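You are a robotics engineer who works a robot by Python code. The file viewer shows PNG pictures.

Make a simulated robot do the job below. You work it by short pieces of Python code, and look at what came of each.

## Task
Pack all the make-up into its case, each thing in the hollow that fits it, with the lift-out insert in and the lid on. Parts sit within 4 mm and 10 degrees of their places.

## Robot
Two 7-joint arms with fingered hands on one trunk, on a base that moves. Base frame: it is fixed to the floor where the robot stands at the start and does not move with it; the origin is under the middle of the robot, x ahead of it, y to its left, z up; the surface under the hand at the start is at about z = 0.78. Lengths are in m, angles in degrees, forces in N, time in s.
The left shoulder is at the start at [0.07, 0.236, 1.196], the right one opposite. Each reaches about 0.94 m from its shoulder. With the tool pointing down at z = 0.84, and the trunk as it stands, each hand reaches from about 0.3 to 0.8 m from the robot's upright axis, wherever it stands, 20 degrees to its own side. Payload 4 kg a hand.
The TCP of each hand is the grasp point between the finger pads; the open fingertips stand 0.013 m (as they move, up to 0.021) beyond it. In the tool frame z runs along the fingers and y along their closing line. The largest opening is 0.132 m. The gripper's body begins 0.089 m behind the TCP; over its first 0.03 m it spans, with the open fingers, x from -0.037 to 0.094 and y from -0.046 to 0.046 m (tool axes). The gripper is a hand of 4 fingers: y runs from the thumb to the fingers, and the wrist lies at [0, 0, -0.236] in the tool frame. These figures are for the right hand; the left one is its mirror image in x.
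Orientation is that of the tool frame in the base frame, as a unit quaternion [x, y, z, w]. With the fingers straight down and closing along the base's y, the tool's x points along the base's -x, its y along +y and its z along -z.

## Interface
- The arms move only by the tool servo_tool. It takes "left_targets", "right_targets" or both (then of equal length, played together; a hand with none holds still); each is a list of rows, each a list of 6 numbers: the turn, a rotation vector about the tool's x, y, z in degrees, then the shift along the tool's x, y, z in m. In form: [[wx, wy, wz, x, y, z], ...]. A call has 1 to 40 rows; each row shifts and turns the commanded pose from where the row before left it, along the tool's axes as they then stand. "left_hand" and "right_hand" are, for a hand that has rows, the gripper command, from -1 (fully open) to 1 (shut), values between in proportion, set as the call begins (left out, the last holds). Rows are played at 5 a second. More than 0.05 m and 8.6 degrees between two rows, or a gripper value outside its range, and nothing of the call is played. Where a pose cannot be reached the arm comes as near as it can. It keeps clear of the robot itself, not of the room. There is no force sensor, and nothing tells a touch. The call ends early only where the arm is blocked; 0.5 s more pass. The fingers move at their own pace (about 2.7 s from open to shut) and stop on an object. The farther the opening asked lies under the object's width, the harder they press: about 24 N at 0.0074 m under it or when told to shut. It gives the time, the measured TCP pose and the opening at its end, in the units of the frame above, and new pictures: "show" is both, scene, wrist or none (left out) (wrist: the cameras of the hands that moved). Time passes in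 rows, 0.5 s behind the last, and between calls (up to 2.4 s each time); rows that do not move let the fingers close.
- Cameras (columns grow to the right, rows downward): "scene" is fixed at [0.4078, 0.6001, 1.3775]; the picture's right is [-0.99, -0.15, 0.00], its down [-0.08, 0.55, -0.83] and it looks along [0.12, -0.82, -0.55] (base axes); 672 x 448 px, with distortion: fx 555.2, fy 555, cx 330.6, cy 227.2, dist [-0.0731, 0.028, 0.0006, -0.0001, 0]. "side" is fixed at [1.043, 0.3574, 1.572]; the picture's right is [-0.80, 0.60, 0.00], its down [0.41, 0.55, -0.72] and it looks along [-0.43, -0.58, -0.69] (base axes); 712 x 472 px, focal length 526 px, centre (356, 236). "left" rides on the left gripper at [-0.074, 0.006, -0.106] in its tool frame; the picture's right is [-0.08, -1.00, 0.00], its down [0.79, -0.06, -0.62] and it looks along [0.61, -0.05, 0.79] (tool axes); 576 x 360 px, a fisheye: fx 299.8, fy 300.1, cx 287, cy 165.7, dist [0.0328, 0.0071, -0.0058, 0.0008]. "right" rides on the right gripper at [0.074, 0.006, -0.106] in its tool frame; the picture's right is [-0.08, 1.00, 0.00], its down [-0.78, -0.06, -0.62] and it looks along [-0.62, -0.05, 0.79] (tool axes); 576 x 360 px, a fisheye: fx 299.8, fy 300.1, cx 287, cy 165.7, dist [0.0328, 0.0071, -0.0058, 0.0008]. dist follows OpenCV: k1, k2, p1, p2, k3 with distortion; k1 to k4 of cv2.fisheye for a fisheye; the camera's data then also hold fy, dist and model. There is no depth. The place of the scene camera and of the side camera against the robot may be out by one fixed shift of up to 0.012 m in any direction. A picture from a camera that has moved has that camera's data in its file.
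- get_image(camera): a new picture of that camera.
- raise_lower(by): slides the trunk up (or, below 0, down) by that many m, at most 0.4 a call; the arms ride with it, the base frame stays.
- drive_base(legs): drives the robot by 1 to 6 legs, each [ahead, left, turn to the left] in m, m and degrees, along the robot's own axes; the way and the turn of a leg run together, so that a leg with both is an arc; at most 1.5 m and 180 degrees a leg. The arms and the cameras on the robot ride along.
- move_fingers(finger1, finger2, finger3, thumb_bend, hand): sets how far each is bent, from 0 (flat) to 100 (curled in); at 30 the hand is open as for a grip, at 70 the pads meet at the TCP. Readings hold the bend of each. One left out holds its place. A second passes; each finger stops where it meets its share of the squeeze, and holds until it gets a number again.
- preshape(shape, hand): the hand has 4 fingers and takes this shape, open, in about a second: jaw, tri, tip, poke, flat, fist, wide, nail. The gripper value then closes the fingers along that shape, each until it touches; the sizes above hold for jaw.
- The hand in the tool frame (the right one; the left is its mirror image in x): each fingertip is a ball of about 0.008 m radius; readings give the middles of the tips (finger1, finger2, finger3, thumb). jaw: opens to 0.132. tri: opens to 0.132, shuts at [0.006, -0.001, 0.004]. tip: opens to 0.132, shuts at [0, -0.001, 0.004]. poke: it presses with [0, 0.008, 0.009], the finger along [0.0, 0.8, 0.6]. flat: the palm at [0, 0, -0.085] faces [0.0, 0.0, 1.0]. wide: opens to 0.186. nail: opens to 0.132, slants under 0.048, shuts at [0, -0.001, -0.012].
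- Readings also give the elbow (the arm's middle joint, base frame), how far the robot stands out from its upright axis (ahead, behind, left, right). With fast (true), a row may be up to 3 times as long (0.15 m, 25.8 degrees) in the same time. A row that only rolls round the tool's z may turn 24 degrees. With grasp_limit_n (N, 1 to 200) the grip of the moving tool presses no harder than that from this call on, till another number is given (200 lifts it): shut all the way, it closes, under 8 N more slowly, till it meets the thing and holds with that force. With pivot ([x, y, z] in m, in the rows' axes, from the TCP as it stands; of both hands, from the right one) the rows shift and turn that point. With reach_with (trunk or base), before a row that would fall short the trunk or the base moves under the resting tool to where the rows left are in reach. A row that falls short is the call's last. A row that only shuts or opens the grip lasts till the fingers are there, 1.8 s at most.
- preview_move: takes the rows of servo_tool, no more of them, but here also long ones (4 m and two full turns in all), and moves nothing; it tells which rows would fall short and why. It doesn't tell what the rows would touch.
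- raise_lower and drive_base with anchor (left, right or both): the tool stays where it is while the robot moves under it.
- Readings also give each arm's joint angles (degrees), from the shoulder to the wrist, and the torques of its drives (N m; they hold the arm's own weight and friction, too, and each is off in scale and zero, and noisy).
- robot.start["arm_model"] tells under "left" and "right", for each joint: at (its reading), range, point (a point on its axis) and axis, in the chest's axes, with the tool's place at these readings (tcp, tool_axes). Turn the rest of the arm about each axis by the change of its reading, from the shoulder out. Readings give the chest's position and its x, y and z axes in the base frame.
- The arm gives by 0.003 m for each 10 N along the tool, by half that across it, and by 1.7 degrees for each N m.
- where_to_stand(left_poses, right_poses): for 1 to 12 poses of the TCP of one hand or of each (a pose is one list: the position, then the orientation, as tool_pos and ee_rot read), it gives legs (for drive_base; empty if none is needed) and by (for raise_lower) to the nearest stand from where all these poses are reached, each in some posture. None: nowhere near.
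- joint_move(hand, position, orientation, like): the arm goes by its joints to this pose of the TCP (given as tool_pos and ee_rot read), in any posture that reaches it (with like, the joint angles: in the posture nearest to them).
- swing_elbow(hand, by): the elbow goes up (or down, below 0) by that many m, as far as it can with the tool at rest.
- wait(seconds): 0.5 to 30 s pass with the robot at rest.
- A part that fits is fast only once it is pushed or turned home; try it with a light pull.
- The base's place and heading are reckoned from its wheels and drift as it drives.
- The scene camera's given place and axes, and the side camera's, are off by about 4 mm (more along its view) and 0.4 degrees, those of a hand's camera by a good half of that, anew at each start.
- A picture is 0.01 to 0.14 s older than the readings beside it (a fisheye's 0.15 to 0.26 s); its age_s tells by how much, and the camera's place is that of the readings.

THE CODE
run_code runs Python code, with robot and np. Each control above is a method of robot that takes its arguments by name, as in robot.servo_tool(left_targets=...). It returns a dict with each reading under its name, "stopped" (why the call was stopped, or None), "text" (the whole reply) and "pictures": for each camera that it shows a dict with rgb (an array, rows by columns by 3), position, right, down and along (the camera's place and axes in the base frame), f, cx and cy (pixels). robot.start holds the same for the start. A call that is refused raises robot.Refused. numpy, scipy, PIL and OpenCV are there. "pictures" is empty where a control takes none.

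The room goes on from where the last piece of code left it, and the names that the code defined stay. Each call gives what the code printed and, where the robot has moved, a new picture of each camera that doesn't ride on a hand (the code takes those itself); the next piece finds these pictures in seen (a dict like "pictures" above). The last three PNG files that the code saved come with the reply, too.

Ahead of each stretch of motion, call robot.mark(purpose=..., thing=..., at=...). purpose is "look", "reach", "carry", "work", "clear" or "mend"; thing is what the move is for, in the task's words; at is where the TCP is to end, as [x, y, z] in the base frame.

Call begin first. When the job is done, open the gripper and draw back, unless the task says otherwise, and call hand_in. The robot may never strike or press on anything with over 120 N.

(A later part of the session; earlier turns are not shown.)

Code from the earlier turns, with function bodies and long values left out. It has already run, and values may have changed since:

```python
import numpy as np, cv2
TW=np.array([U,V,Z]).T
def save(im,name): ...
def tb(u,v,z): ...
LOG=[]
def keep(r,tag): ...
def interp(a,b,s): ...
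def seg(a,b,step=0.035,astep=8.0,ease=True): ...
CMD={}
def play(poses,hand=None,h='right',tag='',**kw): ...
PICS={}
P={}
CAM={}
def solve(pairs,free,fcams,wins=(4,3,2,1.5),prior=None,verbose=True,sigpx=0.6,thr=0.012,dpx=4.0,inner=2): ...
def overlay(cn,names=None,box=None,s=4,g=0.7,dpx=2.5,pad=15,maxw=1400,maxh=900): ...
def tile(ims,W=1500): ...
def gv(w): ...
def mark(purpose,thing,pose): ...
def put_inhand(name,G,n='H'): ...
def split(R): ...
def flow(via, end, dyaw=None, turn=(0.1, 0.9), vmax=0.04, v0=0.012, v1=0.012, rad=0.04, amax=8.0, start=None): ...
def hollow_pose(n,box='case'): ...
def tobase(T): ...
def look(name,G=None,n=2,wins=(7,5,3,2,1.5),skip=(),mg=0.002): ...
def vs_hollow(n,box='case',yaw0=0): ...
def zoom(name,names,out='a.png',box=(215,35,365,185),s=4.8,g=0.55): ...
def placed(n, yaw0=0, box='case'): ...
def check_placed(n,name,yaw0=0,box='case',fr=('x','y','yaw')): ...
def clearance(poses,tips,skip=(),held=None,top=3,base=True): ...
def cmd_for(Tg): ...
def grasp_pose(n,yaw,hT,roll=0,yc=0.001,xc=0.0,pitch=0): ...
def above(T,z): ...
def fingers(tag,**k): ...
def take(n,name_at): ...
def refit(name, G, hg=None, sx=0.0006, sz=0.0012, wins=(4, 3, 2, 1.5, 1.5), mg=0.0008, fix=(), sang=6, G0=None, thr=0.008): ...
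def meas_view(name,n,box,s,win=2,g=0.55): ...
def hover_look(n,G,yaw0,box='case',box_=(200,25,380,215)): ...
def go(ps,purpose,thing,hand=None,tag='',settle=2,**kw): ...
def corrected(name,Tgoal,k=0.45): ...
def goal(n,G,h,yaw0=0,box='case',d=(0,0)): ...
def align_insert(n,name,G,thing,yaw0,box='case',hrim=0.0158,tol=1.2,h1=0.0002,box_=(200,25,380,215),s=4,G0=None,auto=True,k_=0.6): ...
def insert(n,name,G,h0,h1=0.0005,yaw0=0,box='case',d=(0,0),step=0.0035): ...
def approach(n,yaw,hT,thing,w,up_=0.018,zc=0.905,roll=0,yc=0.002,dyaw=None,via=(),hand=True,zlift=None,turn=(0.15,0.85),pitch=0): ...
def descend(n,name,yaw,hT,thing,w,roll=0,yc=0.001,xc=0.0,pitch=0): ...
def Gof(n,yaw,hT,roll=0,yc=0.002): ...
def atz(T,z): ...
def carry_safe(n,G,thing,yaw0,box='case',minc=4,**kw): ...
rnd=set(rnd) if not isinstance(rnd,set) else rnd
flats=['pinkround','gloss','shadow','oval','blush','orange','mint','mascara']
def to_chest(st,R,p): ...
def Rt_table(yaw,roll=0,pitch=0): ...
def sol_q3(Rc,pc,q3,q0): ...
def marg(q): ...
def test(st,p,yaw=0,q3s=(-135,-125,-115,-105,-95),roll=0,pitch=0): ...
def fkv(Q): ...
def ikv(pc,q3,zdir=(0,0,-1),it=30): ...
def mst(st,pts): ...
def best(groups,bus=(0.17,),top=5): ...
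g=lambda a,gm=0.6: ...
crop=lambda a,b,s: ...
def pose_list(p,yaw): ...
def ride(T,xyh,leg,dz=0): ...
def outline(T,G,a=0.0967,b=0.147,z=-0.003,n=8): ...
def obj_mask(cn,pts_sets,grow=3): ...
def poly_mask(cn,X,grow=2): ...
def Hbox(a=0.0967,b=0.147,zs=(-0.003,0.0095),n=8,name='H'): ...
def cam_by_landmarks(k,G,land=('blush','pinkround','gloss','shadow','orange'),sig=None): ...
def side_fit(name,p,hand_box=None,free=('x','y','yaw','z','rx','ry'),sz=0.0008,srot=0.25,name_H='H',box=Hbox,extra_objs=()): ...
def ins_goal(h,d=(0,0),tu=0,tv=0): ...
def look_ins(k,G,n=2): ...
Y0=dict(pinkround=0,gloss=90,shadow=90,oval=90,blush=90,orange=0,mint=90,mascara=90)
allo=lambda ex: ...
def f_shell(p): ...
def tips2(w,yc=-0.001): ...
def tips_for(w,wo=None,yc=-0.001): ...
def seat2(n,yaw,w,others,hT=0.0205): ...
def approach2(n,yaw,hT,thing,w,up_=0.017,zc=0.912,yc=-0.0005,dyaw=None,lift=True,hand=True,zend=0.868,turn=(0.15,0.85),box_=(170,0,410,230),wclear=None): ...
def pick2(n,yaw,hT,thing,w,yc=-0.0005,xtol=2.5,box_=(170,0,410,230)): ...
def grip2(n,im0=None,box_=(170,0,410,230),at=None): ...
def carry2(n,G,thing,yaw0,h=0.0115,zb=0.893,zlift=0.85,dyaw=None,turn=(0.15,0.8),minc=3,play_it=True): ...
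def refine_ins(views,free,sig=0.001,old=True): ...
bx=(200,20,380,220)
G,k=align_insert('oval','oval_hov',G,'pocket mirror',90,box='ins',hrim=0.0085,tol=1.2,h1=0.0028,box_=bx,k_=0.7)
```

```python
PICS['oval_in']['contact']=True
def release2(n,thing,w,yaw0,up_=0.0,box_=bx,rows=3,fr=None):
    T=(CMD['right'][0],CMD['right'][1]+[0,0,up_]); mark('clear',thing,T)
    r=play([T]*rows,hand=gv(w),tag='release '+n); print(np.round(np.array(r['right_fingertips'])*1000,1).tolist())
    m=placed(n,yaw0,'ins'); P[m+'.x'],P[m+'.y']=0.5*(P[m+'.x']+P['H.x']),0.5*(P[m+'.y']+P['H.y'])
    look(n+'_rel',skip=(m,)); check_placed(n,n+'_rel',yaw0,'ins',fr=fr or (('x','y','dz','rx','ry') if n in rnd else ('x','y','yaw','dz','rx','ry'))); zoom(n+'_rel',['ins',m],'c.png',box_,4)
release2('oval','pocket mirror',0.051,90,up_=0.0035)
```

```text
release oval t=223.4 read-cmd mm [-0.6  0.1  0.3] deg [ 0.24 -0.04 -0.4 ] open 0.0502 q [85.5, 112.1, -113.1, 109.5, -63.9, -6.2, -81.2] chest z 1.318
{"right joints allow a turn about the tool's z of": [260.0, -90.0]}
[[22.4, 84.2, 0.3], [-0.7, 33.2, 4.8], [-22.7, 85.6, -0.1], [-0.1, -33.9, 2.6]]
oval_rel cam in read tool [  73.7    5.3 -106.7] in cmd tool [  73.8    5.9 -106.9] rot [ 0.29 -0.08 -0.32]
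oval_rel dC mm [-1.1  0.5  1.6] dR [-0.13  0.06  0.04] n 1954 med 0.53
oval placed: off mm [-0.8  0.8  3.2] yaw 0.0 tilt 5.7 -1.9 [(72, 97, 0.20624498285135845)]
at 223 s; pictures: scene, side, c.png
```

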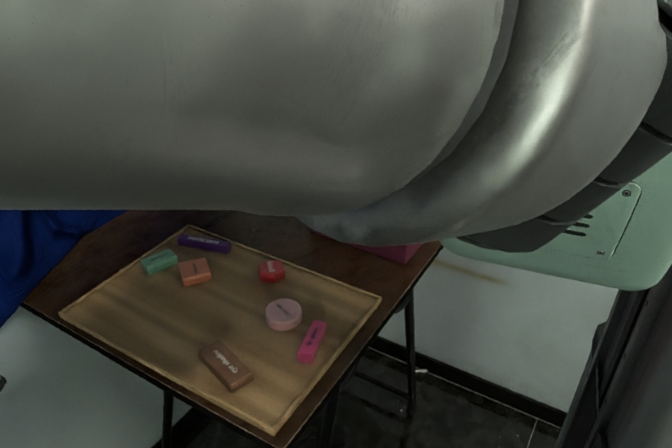

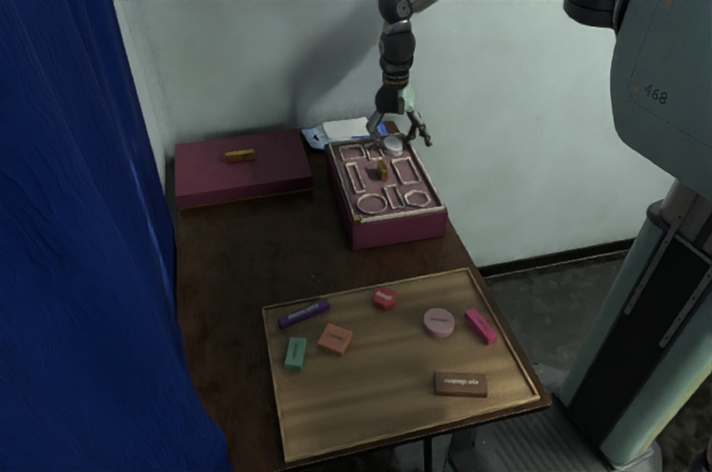

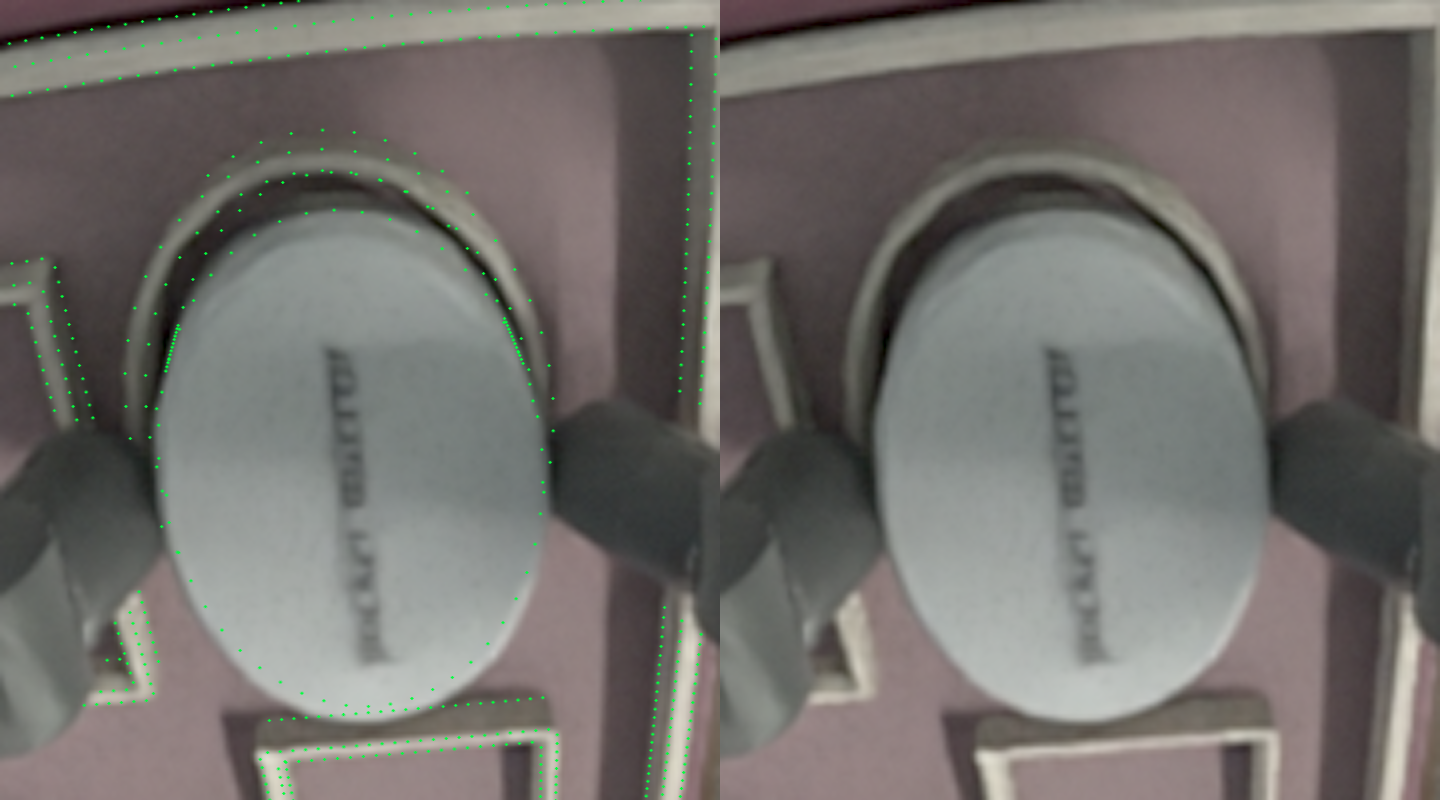

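```python
def recheck(n,yaw0,box_=bx,fr=None,k=None):
    m=n+'_p'; k=k or n+'_rel2'
    Rh,t=hollow_pose(n,'ins'); P[m+'.x'],P[m+'.y'],P[m+'.dz'],P[m+'.rx'],P[m+'.ry']=t[0],t[1],0,0,0; P[m+'.yaw']=P['ins.yaw']+yaw0
    look(k,skip=(m,)); check_placed(n,k,yaw0,'ins',fr=fr or (('x','y','dz','rx','ry') if n in rnd else ('x','y','yaw','dz','rx','ry'))); zoom(k,['ins',m],'c.png',box_,4)
recheck('oval',90)
save(g(crop(PICS['oval_rel2']['rgb'],(0,0,576,360),2.2),0.7),'a.png')
```

```text
oval_rel2 cam in read tool [  73.7    5.3 -106.7] in cmd tool [  73.8    5.9 -106.9] rot [ 0.29 -0.08 -0.32]
oval_rel2 dC mm [-1.1  0.5  1.6] dR [-0.13  0.06  0.04] n 1949 med 0.56
oval placed: off mm [-0.6  1.   3.7] yaw -1.4 tilt 7.0 -2.0 [(74, 96, 0.28095446735278007)]
at 223 s; pictures: c.png, a.png
```

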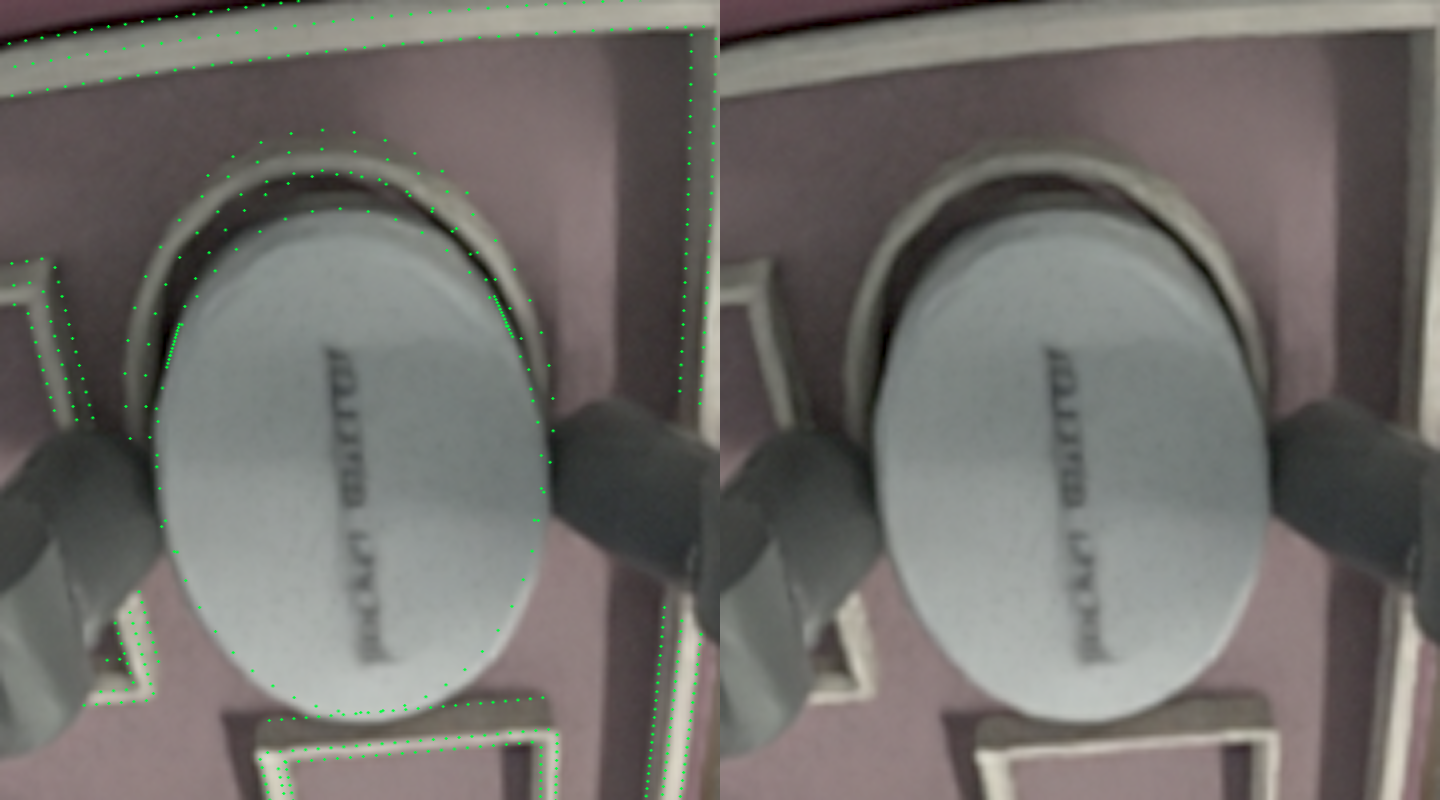

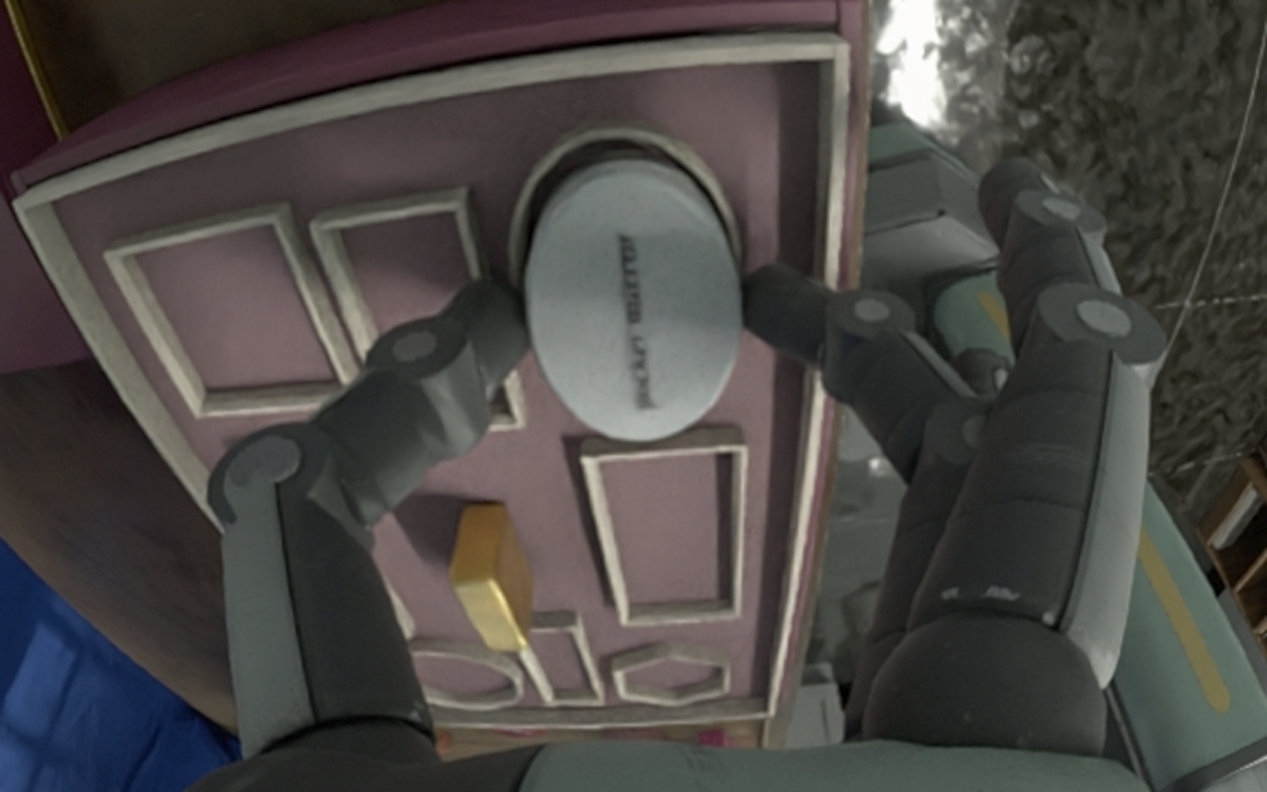

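```python
def rest(t=0.5):
    r=robot.wait(seconds=t); LOG.append(keep(r,'wait')); LOG[-1]['cmd']=CMD['right']; print(np.round(np.array(r['right_fingertips'])*1000,1).tolist()); return r
rest(); recheck('oval',90,k='oval_rel3')
```

```text
[[22.5, 102.0, -11.4], [-0.5, 34.1, 6.0], [-23.1, 99.1, -9.2], [0.1, -36.2, 3.9]]
oval_rel3 cam in read tool [  73.8    5.2 -106.7] in cmd tool [  73.9    6.2 -106.9] rot [ 0.2  -0.09 -0.31]
oval_rel3 dC mm [-0.5  0.4  1. ] dR [-0.15  0.17  0.08] n 1941 med 0.44
oval placed: off mm [ 0.3 -0.6 -0.3] yaw 0.6 tilt 1.3 -0.5 [(87, 90, 0.20676542121890998)]
at 224 s; pictures: scene, side, c.png
```

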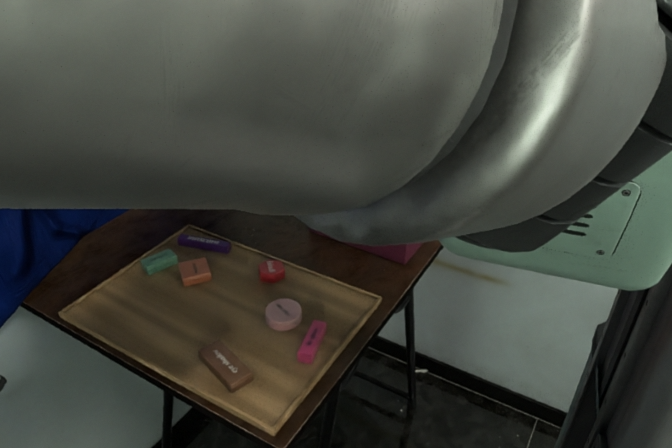

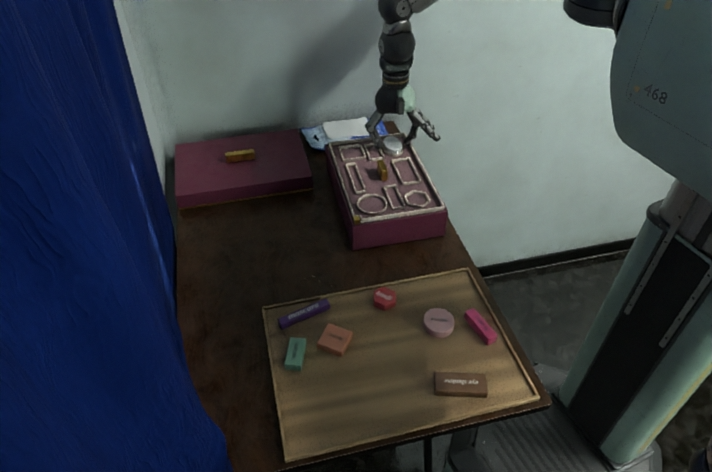

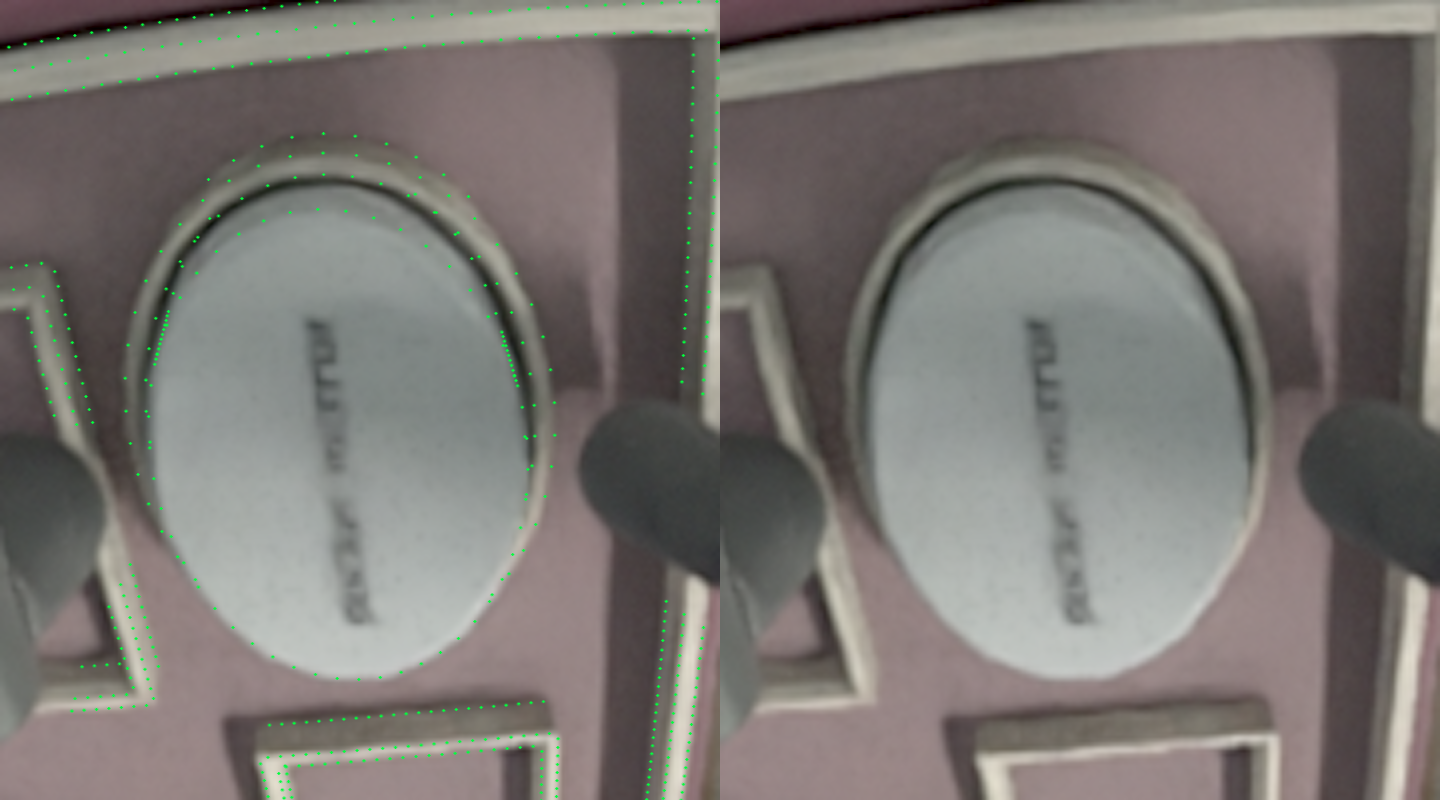

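```python
P['oval_p.dz']=0;P['oval_p.rx']=0;P['oval_p.ry']=0
DZ=0.0017   # the fingertips reach this much lower than my tool frame says
def tips2(w,yc=-0.0005): return np.array([[0.023,0.101,-0.0105+DZ],[0,yc+w/2+0.0085,0.005+DZ],[-0.023,0.100,-0.0095+DZ],[0,yc-w/2-0.0095,0.004+DZ]])
HT=dict(pinkround=0.0205,gloss=0.0215,shadow=0.0198,blush=0.020,orange=0.019,mint=0.0195,mascara=0.018)
def pk(n,yaw,w,gone=()): return [(a,b) for a,b,_ in clearance([tobase(grasp_pose(n,yaw,HT[n],0,0.001))],tips2(w),skip=(n,)+tuple(gone),top=2)]
for yaw in range(-20,181,20): print('pinkround',yaw,pk('pinkround',yaw,0.069))
for yaw in (-44.2,15.8,75.8,135.8): print('blush',yaw,pk('blush',yaw,0.055),pk('blush',yaw,0.055,('pinkround',)))
for yaw in (53,143,-37): print('orange',yaw,pk('orange',yaw,0.061))
for yaw in (163.2,-16.8): print('shadow',yaw,pk('shadow',yaw,0.05),pk('shadow',yaw,0.05,('pinkround',)))
for yaw in (13.9,193.9): print('gloss L',yaw,pk('gloss',yaw,0.084,('pinkround','shadow')))
for yaw in (-19,161): print('mint L',yaw,pk('mint',yaw,0.07,('orange',)))
for n,w,yaws,pl in [('pinkround',0.055,(20,30,40,50,60),['oval']),('blush',0.041,(29.3,149.3,-30.7),['oval','pinkround','shadow']),('orange',0.0475,(89,-1,179),['oval']),('shadow',0.036,(89,),['oval']),('mint',0.0566,(-1,179),['oval','orange','shadow']),('gloss',0.0704,(-1,179),['pinkround','blush','shadow']),('mascara',0.016,(89,-91),['shadow','orange','pinkround'])]:
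    for yaw in yaws: print(n,yaw,seat2(n,yaw,w+0.009,[(o,Y0[o]) for o in pl],hT=0.0212))
```

```text
pinkround -20 [('shadow::f1', 5.7), ('gloss::f4', 42.5)]
pinkround 0 [('shadow::f3', 4.7), ('gloss::f1', 40.6)]
pinkround 20 [('shadow::f3', 10.2), ('gloss::f1', 16.5)]
pinkround 40 [('gloss::f1', 0.9), ('tray::f1', 26.4)]
pinkround 60 [('gloss::f3', 2.7), ('tray::f1', 17.8)]
pinkround 80 [('gloss::f2', 2.6), ('tray::f1', 16.7)]
pinkround 100 [('gloss::f2', 0.1), ('tray::f3', 15.9)]
pinkround 120 [('gloss::f3', 9.3), ('tray::f3', 17.0)]
pinkround 140 [('gloss::f3', 25.4), ('tray::f3', 25.7)]
pinkround 160 [('tray::f1', 20.4), ('gloss::f2', 42.4)]
pinkround 180 [('tray::f3', 21.1), ('blush::f1', 30.3)]
blush -44.2 [('tray::f4', 3.7), ('orange::f3', 4.2)] [('tray::f4', 3.7), ('orange::f3', 4.2)]
blush 15.8 [('tray::f4', 0.0), ('pinkround::f1', 4.4)] [('tray::f4', 0.0), ('orange::f3', 69.6)]
blush 75.8 [('pinkround::f3', 3.7), ('tray::f4', 19.0)] [('tray::f4', 19.0), ('mascara::f4', 56.3)]
blush 135.8 [('tray::f2', 6.7), ('orange::f4', 52.4)] [('tray::f2', 6.7), ('orange::f4', 52.4)]
orange 53 [('mint::f4', 14.3), ('mascara::f4', 29.6)]
orange 143 [('blush::f3', 6.6), ('tray::f1', 18.2)]
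orange -37 [('mint::f3', 10.3), ('tray::f3', 33.4)]
shadow 163.2 [('pinkround::f1', 2.8), ('tray::f4', 6.7)] [('tray::f4', 6.7), ('gloss::f3', 14.8)]
shadow -16.8 [('tray::f2', 11.0), ('pinkround::f4', 53.2)] [('tray::f2', 11.0), ('gloss::f4', 62.8)]
gloss L 13.9 []
gloss L 193.9 []
mint L -19 [('mascara::f4', 16.9)]
mint L 161 [('mascara::f3', 3.9)]
pinkround 20 [('ins:mascara:f4', 0.4), ('shell:wall:f4', 9.8)]
pinkround 30 [('ins:mascara:f4', 2.3), ('shell:wall:f4', 9.8)]
pinkround 40 [('shell:wall:f4', 9.8)]
pinkround 50 [('ins:gloss:f2', 2.4), ('shell:wall:f4', 9.8)]
pinkround 60 [('ins:gloss:f2', 0.3), ('shell:wall:f4', 9.8)]
blush 29.3 [('shell:wall:f4', 9.8), ('shadow_t::f4', 19.3), ('pinkround_t::f4', 47.0)]
blush 149.3 [('shadow_t::f1', 6.2), ('shell:wall:f4', 9.8), ('pinkround_t::f4', 50.4)]
blush -30.7 [('shell:wall:f4', 9.8), ('shadow_t::f4', 18.5), ('pinkround_t::f3', 37.5)]
orange 89 [('ins:mint:f2', -0.3), ('oval_t::f3', 5.0), ('shell:wall:f4', 9.8)]
orange -1 [('ins:edge:f4', -0.3), ('shell:wall:f4', 9.8), ('oval_t::f1', 73.4)]
orange 179 [('ins:mascara:f4', 1.8), ('shell:wall:f4', 9.8), ('oval_t::f3', 73.3)]
shadow 89 [('ins:edge:f2', 0.6), ('shell:wall:f4', 9.8), ('oval_t::f4', 63.3)]
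mint -1 [('ins:edge:f4', 2.7), ('shadow_t::f1', 8.9), ('shell:wall:f4', 9.8)]
mint 179 [('shell:wall:f4', 9.8), ('orange_t::f2', 20.9), ('shadow_t::f4', 24.8)]
gloss -1 [('ins:handle:f4', 3.4), ('shell:wall:f4', 9.8), ('blush_t::f2', 23.4)]
gloss 179 [('ins:edge:f4', 1.4), ('shadow_t::f3', 8.0), ('shell:wall:f4', 9.8)]
mascara 89 [('ins:edge:f4', 1.4), ('shadow_t::f3', 3.8), ('shell:wall:f4', 9.8)]
mascara -91 [('shell:wall:f4', 9.8), ('shadow_t::f4', 57.7), ('pinkround_t::f4', 60.7)]
at 224 s; pictures: none, as the robot has not moved
```

```python
T0=CMD['right']; ps=seg(T0,(T0[0],T0[1]+[0,0,0.028]),0.016,ease=False)
go(ps,'clear','pocket mirror',tag='off oval',settle=0)
approach2('pinkround',20,HT['pinkround'],'round pink compact',0.069,yc=0.001,up_=0.016,box_=(160,0,420,240))
```

```text
off oval t=224.8 read-cmd mm [-1.4 -0.   2.6] deg [ 0.24 -0.04 -0.4 ] open 0.0519 q [84.2, 113.7, -107.9, 111.2, -67.8, -5.0, -80.6] chest z 1.3242
{"right joints allow a turn about the tool's z of": [250.0, -90.0]}
18 clear [('pinkround::f2', 10.2, 15), ('ins:handle:f4', 15.6, 2), ('shadow::f3', 20.3, 15), ('gloss::f1', 27.8, 15)] | at grasp [('shadow::f3', 10.2, 0), ('gloss::f1', 16.5, 0), ('blush::f4', 41.8, 0)]
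pre pinkround t=229.5 read-cmd mm [-0.6  0.   1. ] deg [ 0.    0.   -0.28] open 0.0676 q [77.0, 31.5, -113.8, 117.2, -67.0, -23.8, 74.1] chest z 1.3257
{"right joints allow a turn about the tool's z of": [100.0, -250.0]}
[[22.6, 102.9, -12.4], [0.3, 42.3, 5.5], [-22.6, 103.6, -11.9], [-0.2, -43.9, 3.0]]
pinkround_pre cam in read tool [  74.3    5.3 -106. ] in cmd tool [  74.8    5.2 -107. ] rot [ 0.   -0.04 -0.26]
pinkround_pre dC mm [-0.9  1.8  1.7] dR [-0.18  0.21  0.04] n 424 med 0.27
pinkround {'x': 541.1, 'y': 194.1, 'yaw': 0.0, 'a': 55.2, 'h': 17.7}
(97, 98, 0.27114510978673395)
pinkround in tool mm [-0.  -0.1 21. ] tool yaw 20.0 tool z [ 0.001 -0.004 -1.   ]
at 230 s; pictures: scene, side, a.png
```

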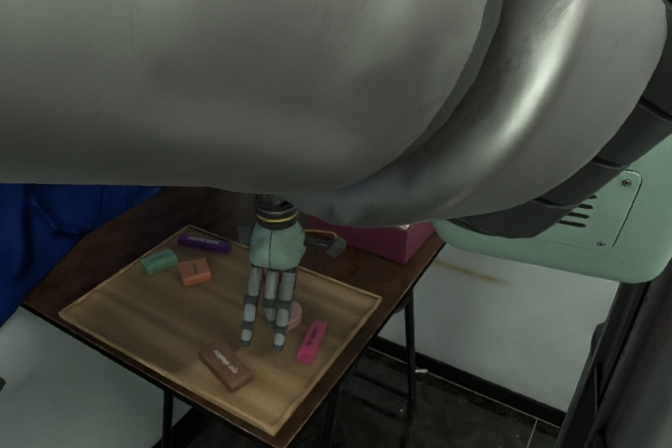

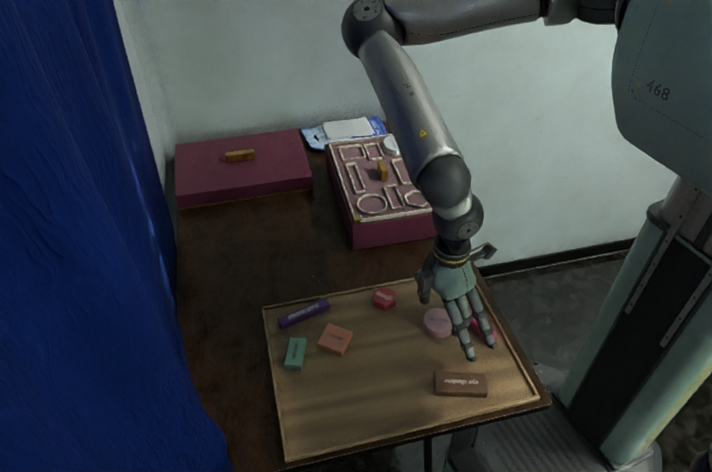

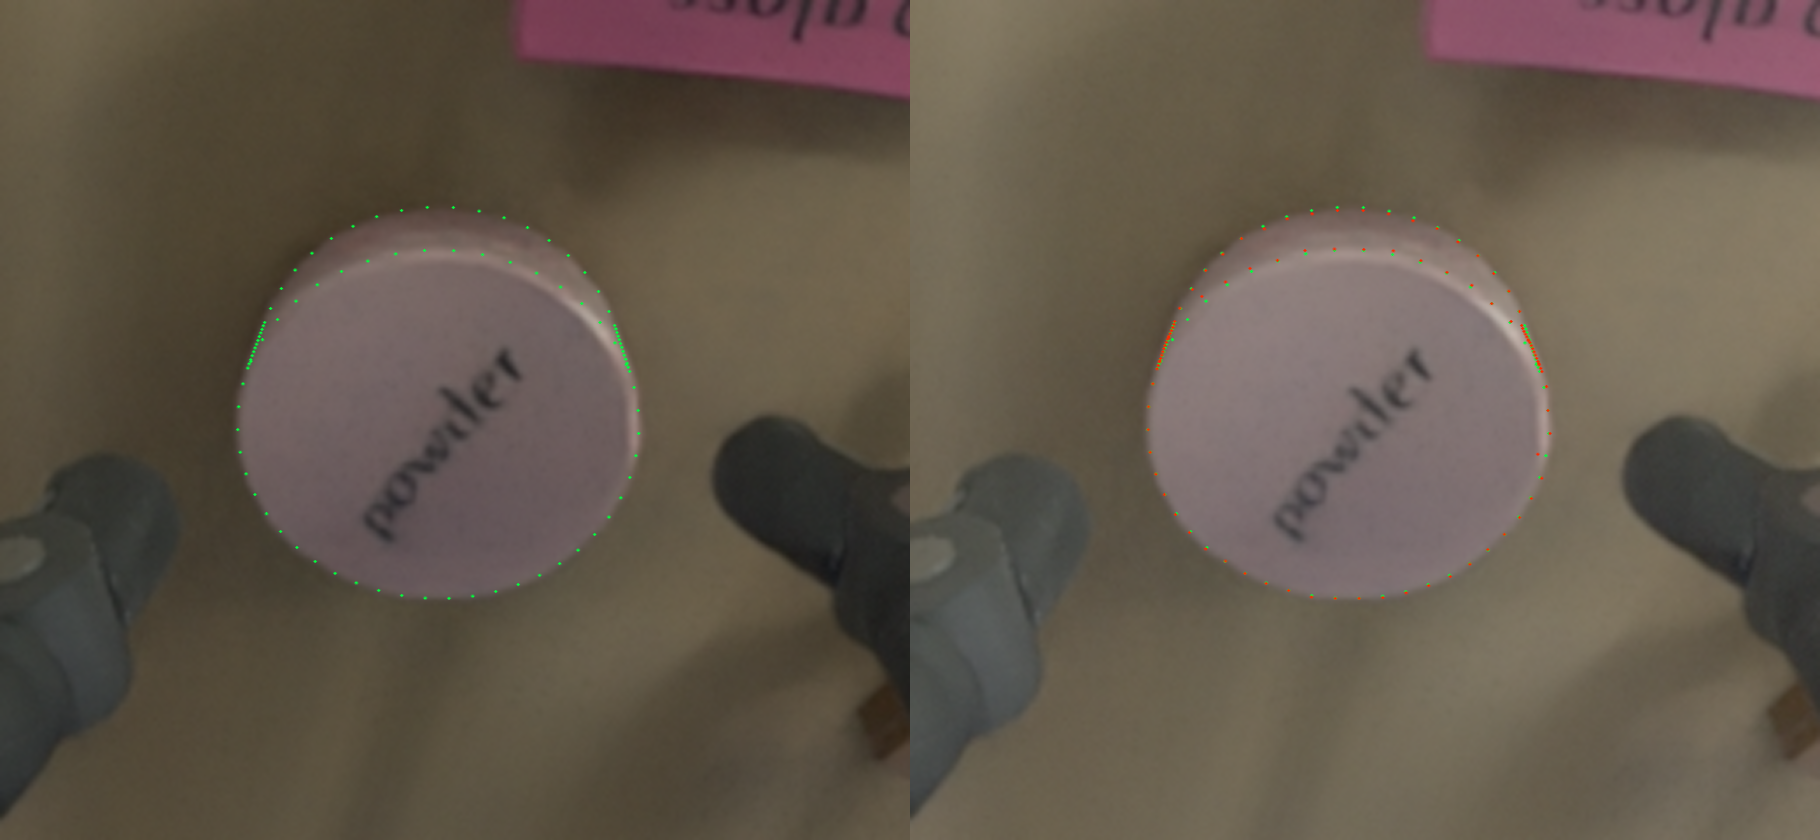

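```python
def grip2(n,im0=None,box_=(170,0,410,230),at=None):
    at=at or n+'_at'
    r=fingers('pinch',finger2=75,thumb_bend=75)
    G0=take(n,at); look(n+'_grip',G0); G=refit(n+'_grip',G0,sx=0.0015,sz=0.001,sang=3,wins=(5,4,3,2,1.5),fix=('yaw',) if n in rnd else ())
    save(tile(([im0] if im0 is not None else [])+[meas_view(n+'_grip','H',box_,3.5)],2000),'a.png'); return G,G0
G,G0=pick2('pinkround',20,0.0195,'powder compact',0.069,yc=0.001,box_=(160,0,420,240))
```

```text
clear [('pinkround::f2', 6.0, 3), ('shadow::f3', 7.4, 3), ('gloss::f1', 17.1, 3)]
at pinkround t=230.8 read-cmd mm [-2.8  0.5  0.9] deg [ 0.11  0.02 -0.3 ] open 0.0676 q [75.0, 31.3, -114.5, 115.1, -65.2, -25.1, 72.0] chest z 1.3257
{"right joints allow a turn about the tool's z of": [100.0, -250.0]}
pinkround_at cam in read tool [  72.8    4.1 -107.6] in cmd tool [  75.2    5.3 -108.5] rot [ 0.22  0.01 -0.32]
pinkround_at dC mm [-2.   1.2  0.7] dR [-0.13  0.31 -0.06] n 390 med 0.44
pinkround {'x': 541.2, 'y': 194.2, 'yaw': 0.0, 'a': 55.4, 'h': 17.5}
(100, 102, 0.21086110548250386)
pinkround in tool mm [-1.8  1.2  4.6] tool yaw 20.0 tool z [-0.001 -0.005 -1.   ]
pinch t 231.9 [[22.6, 102.9, -12.4], [0.0, 36.7, 4.3], [-22.6, 103.6, -11.9], [0.0, -32.4, 5.3]] [0.0, 52.0, 1.0, 58.0] 0.122
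pinkround_grip cam in read tool [  74.3    5.7 -107.5] in cmd tool [  75.1    5.2 -109. ] rot [ 0.19 -0.01 -0.3 ]
pinkround_grip dC mm [-2.1  1.4  1. ] dR [-0.16  0.26 -0.1 ] n 413 med 0.43
in hand: bottom [-3.   3.1 20.7] grip [-3.1  2.8  6.6] up [-0.4 -1.2] yaw -160.0 fit [(86, 92, 0.46)] sd z 0.5
at 232 s; pictures: scene, side, a.png
```

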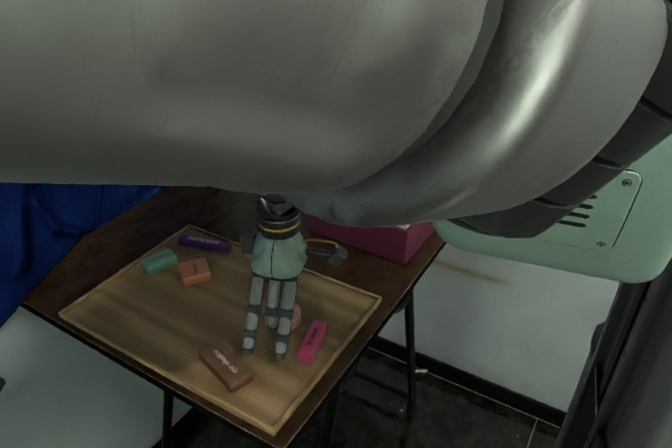

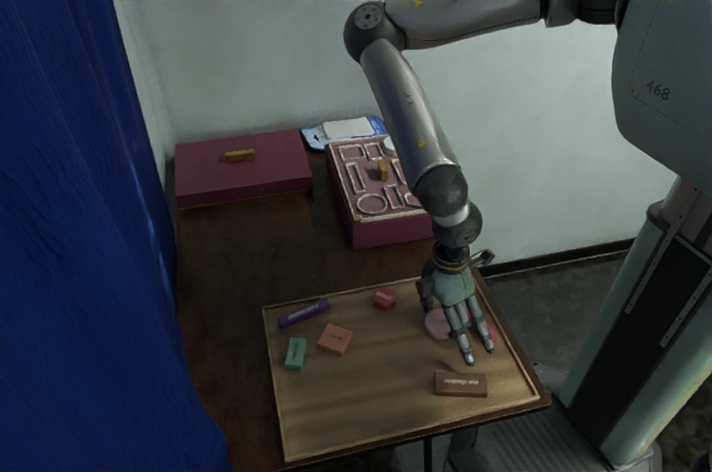

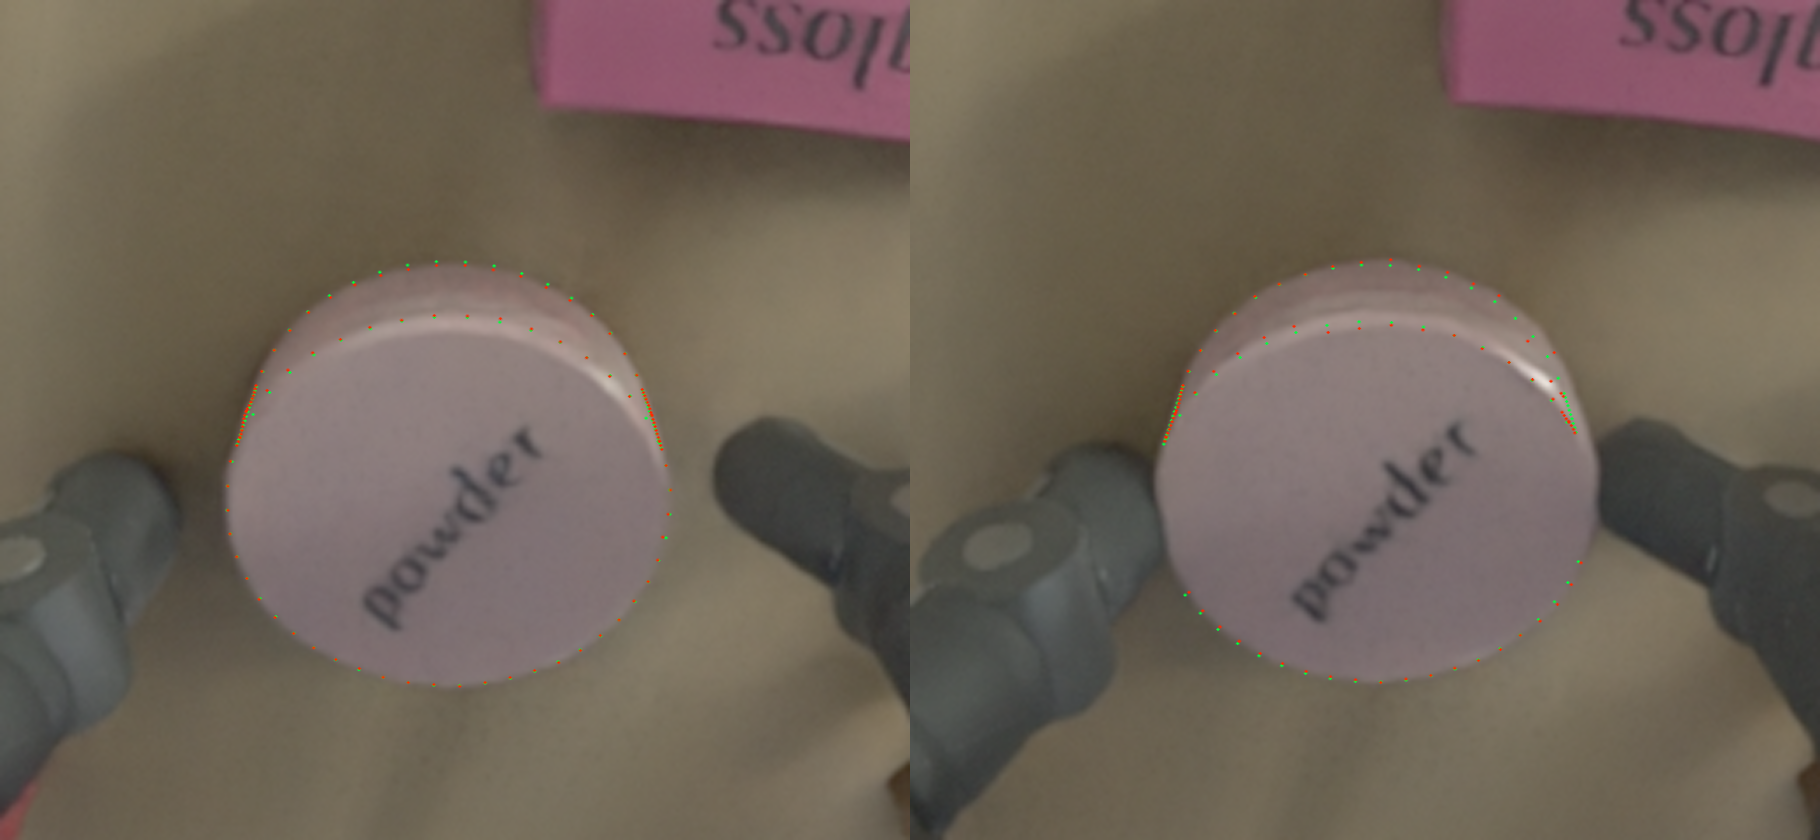

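```python
Gs=(G0[0],G0[1]+np.array([0.0004,0.0025,0]))
G=refit('pinkround_grip',Gs,sx=0.001,sz=0.0006,sang=2,wins=(2.5,2,1.5,1.5),fix=('yaw',))
save(meas_view('pinkround_grip','H',(160,0,420,240),3.5),'b.png')
y0=P['H.yaw']+20-P['ins.yaw']; print(y0)
carry2('pinkround',G,'powder compact',y0,zb=0.886,play_it=False)
```

```text
in hand: bottom [-1.4  3.9 19.2] grip [-1.4  3.7  5.1] up [ 0.  -0.5] yaw -160.0 fit [(91, 91, 0.19)] sd z 0.3
-159.0526082923949
13 end yaw 39.9 [ 0.5  0.  -0. ] clear [('ins:pinkround:held', 3.7, 11), ('shell:wall:held', 14.4, 11), ('ins:edge:held', 25.5, 8), ('shell:key:held', 27.1, 8), ('gloss::held', 30.2, 0)]
seated [('ins:pinkround:f4', -0.2, 0), ('shell:wall:f4', 9.3, 0)]
at 232 s; pictures: b.png
```

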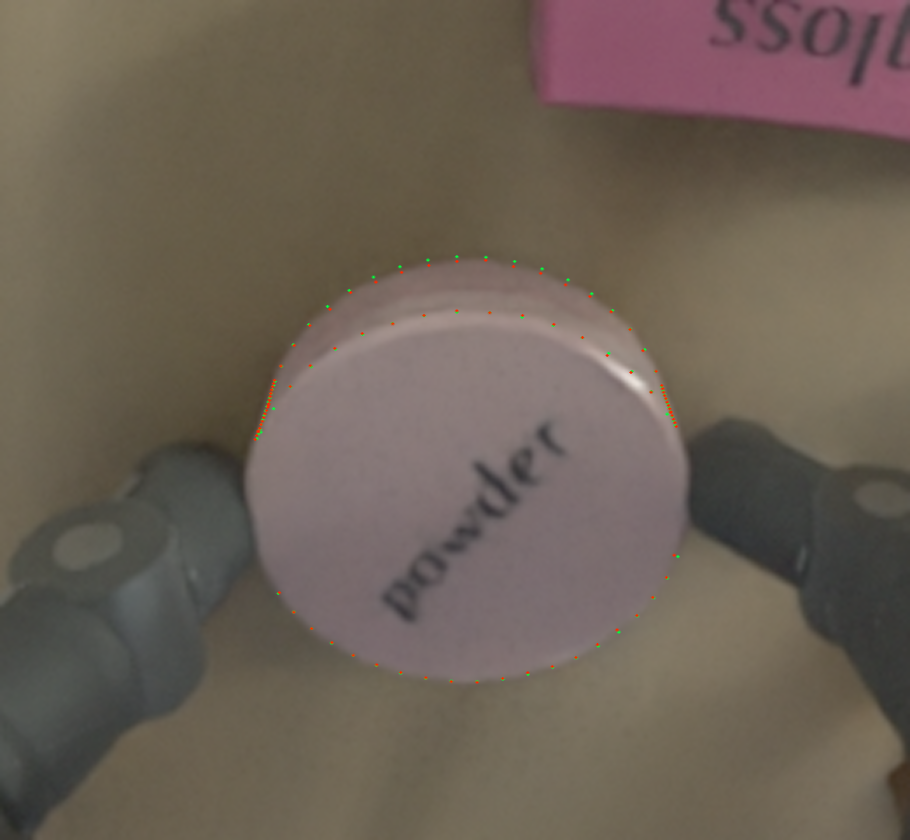

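```python
carry2('pinkround',G,'powder compact',y0,zb=0.886,h=0.0112)
bx=(195,25,395,225)
def hover2(n,G,yaw0,box_,**kw):
    k=n+'_hov'; look(k,G); G1=refit(k,G,sx=0.0006,sz=0.0005,sang=1.5,wins=(3,2,1.5,1.5),fix=('yaw',) if n in rnd else (),**kw); d=vs_hollow(n,'ins',yaw0)
    save(np.hstack([overlay(k,['ins','H'],box_,4,g=0.7),meas_view(k,'H',box_,4)]),'a.png'); return G1,d
G,d=hover2('pinkround',G,y0,bx)
```

```text
13 end yaw 39.9 [ 0.5  0.  -0. ] clear [('ins:pinkround:held', 3.4, 11), ('shell:wall:held', 14.1, 11), ('ins:edge:held', 25.5, 8), ('shell:key:held', 27.1, 8), ('gloss::held', 30.2, 0)]
seated [('ins:pinkround:f4', -0.2, 0), ('shell:wall:f4', 9.3, 0)]
hover pinkround t=235.6 read-cmd mm [-0.7  0.7  1.2] deg [ 0.28 -0.14  0.21] open 0.1212 q [86.0, 82.2, -112.9, 119.1, -66.4, -14.0, 5.7] chest z 1.3282
{"right joints allow a turn about the tool's z of": [160.0, -170.0]}
pinkround_hov cam in read tool [  73.9    5.6 -106.7] in cmd tool [  74.2    7.4 -107.7] rot [ 0.13  0.   -0.04]
pinkround_hov dC mm [-1.4  0.4  0. ] dR [-0.11 -0.07 -0.05] n 1671 med 0.54
in hand: bottom [-1.5  4.9 19.5] grip [-1.7  4.9  5.3] up [-0.5 -0. ] yaw -160.0 fit [(81, 85, 0.26)] sd z 0.3
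pinkround vs hollow mm [-0.5  0.4 10.2] yaw -0.3 tilt -1.0 -0.3
at 236 s; pictures: scene, side, a.png
```

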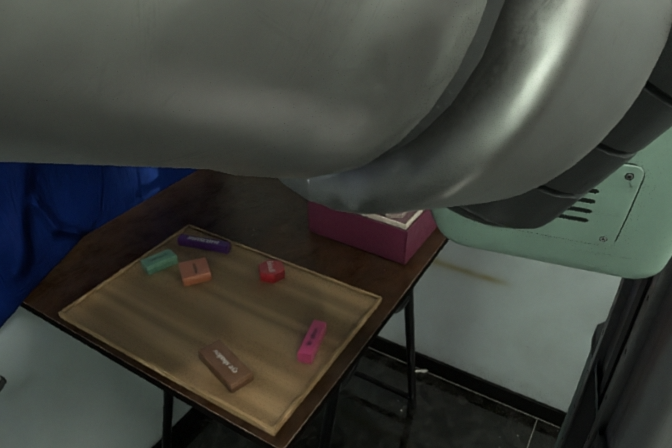

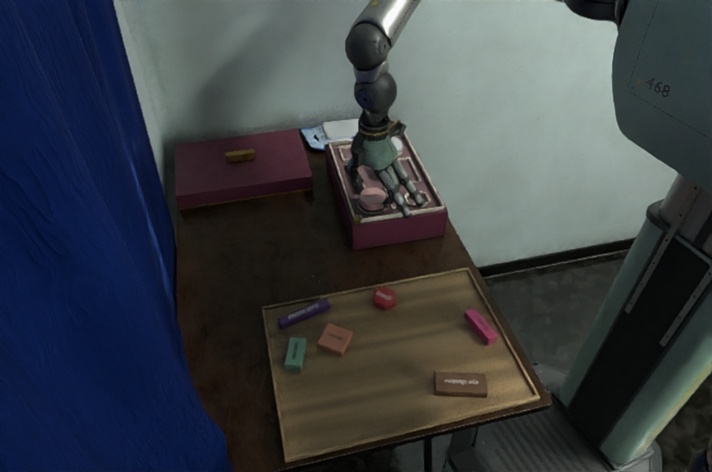

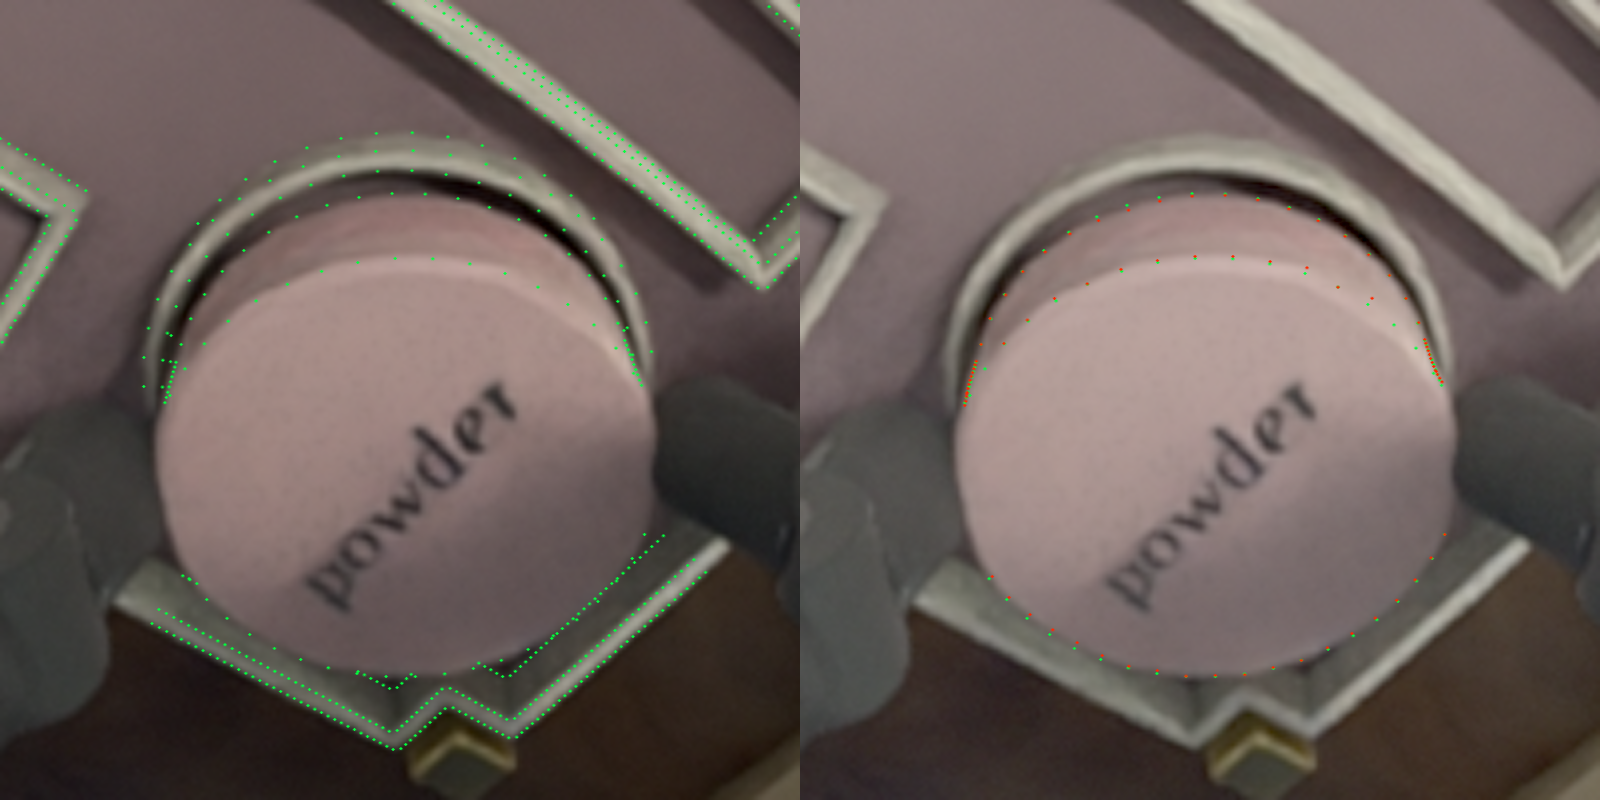

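```python
def set_in2(n,k,G,thing,yaw0,tcp=0.0203,h0=0.0085,box_=bx,kk=0.7):
    h1=max(-0.0003,tcp-G[1][2])
    Ta=corrected(k,goal(n,G,h0,yaw0,'ins'),kk); Tb=corrected(k,goal(n,G,h1,yaw0,'ins'),0.5)
    Tm=interp(Ta,Tb,0.2); ps=[Ta,Tm]+seg(Tm,Tb,0.003,ease=False)
    r=go(ps,'carry',thing,tag='in '+n,settle=1)
    k=n+'_in'; i=0
    while k in PICS: i+=1; k=n+'_in%d'%i
    look(k,G); PICS[k]['contact']=True; print('aim h %.1f; if unmoved in the hand:'%(h1*1000),end=' '); vs_hollow(n,'ins',yaw0); zoom(k,['ins','H'],'b.png',box_,4)
    G1=refit(k,G,sang=1.5,sz=0.0007,wins=(3,2,1.5,1.5),fix=('yaw',) if n in rnd else ()); vs_hollow(n,'ins',yaw0); return G1
G=set_in2('pinkround','pinkround_hov',G,'powder compact',y0,box_=bx)
```

```text
in pinkround t=237.0 read-cmd mm [-0.   0.9  1.3] deg [-0.06 -0.17 -0.35] open 0.1212 q [84.8, 82.2, -113.3, 117.6, -63.9, -13.3, 3.2] chest z 1.3282
{"right joints allow a turn about the tool's z of": [160.0, -170.0]}
pinkround_in cam in read tool [  75.6    5.1 -106.3] in cmd tool [  75.4    5.2 -107.3] rot [-0.05 -0.15 -0.31]
pinkround_in dC mm [-0.8  1.   1.6] dR [-0.09 -0.05  0.05] n 1763 med 0.49
aim h 0.8; if unmoved in the hand: pinkround vs hollow mm [0.5 0.2 2. ] yaw 0.2 tilt 0.1 -0.2
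in hand: bottom [-1.5  5.1 19.8] grip [-1.5  5.1  5.3] up [-0. -0.] yaw -160.0 fit [(82, 86, 0.2)] sd z 0.3
pinkround vs hollow mm [0.4 0.3 1.7] yaw 0.2 tilt 0.5 -0.6
at 237 s; pictures: scene, side, b.png
```

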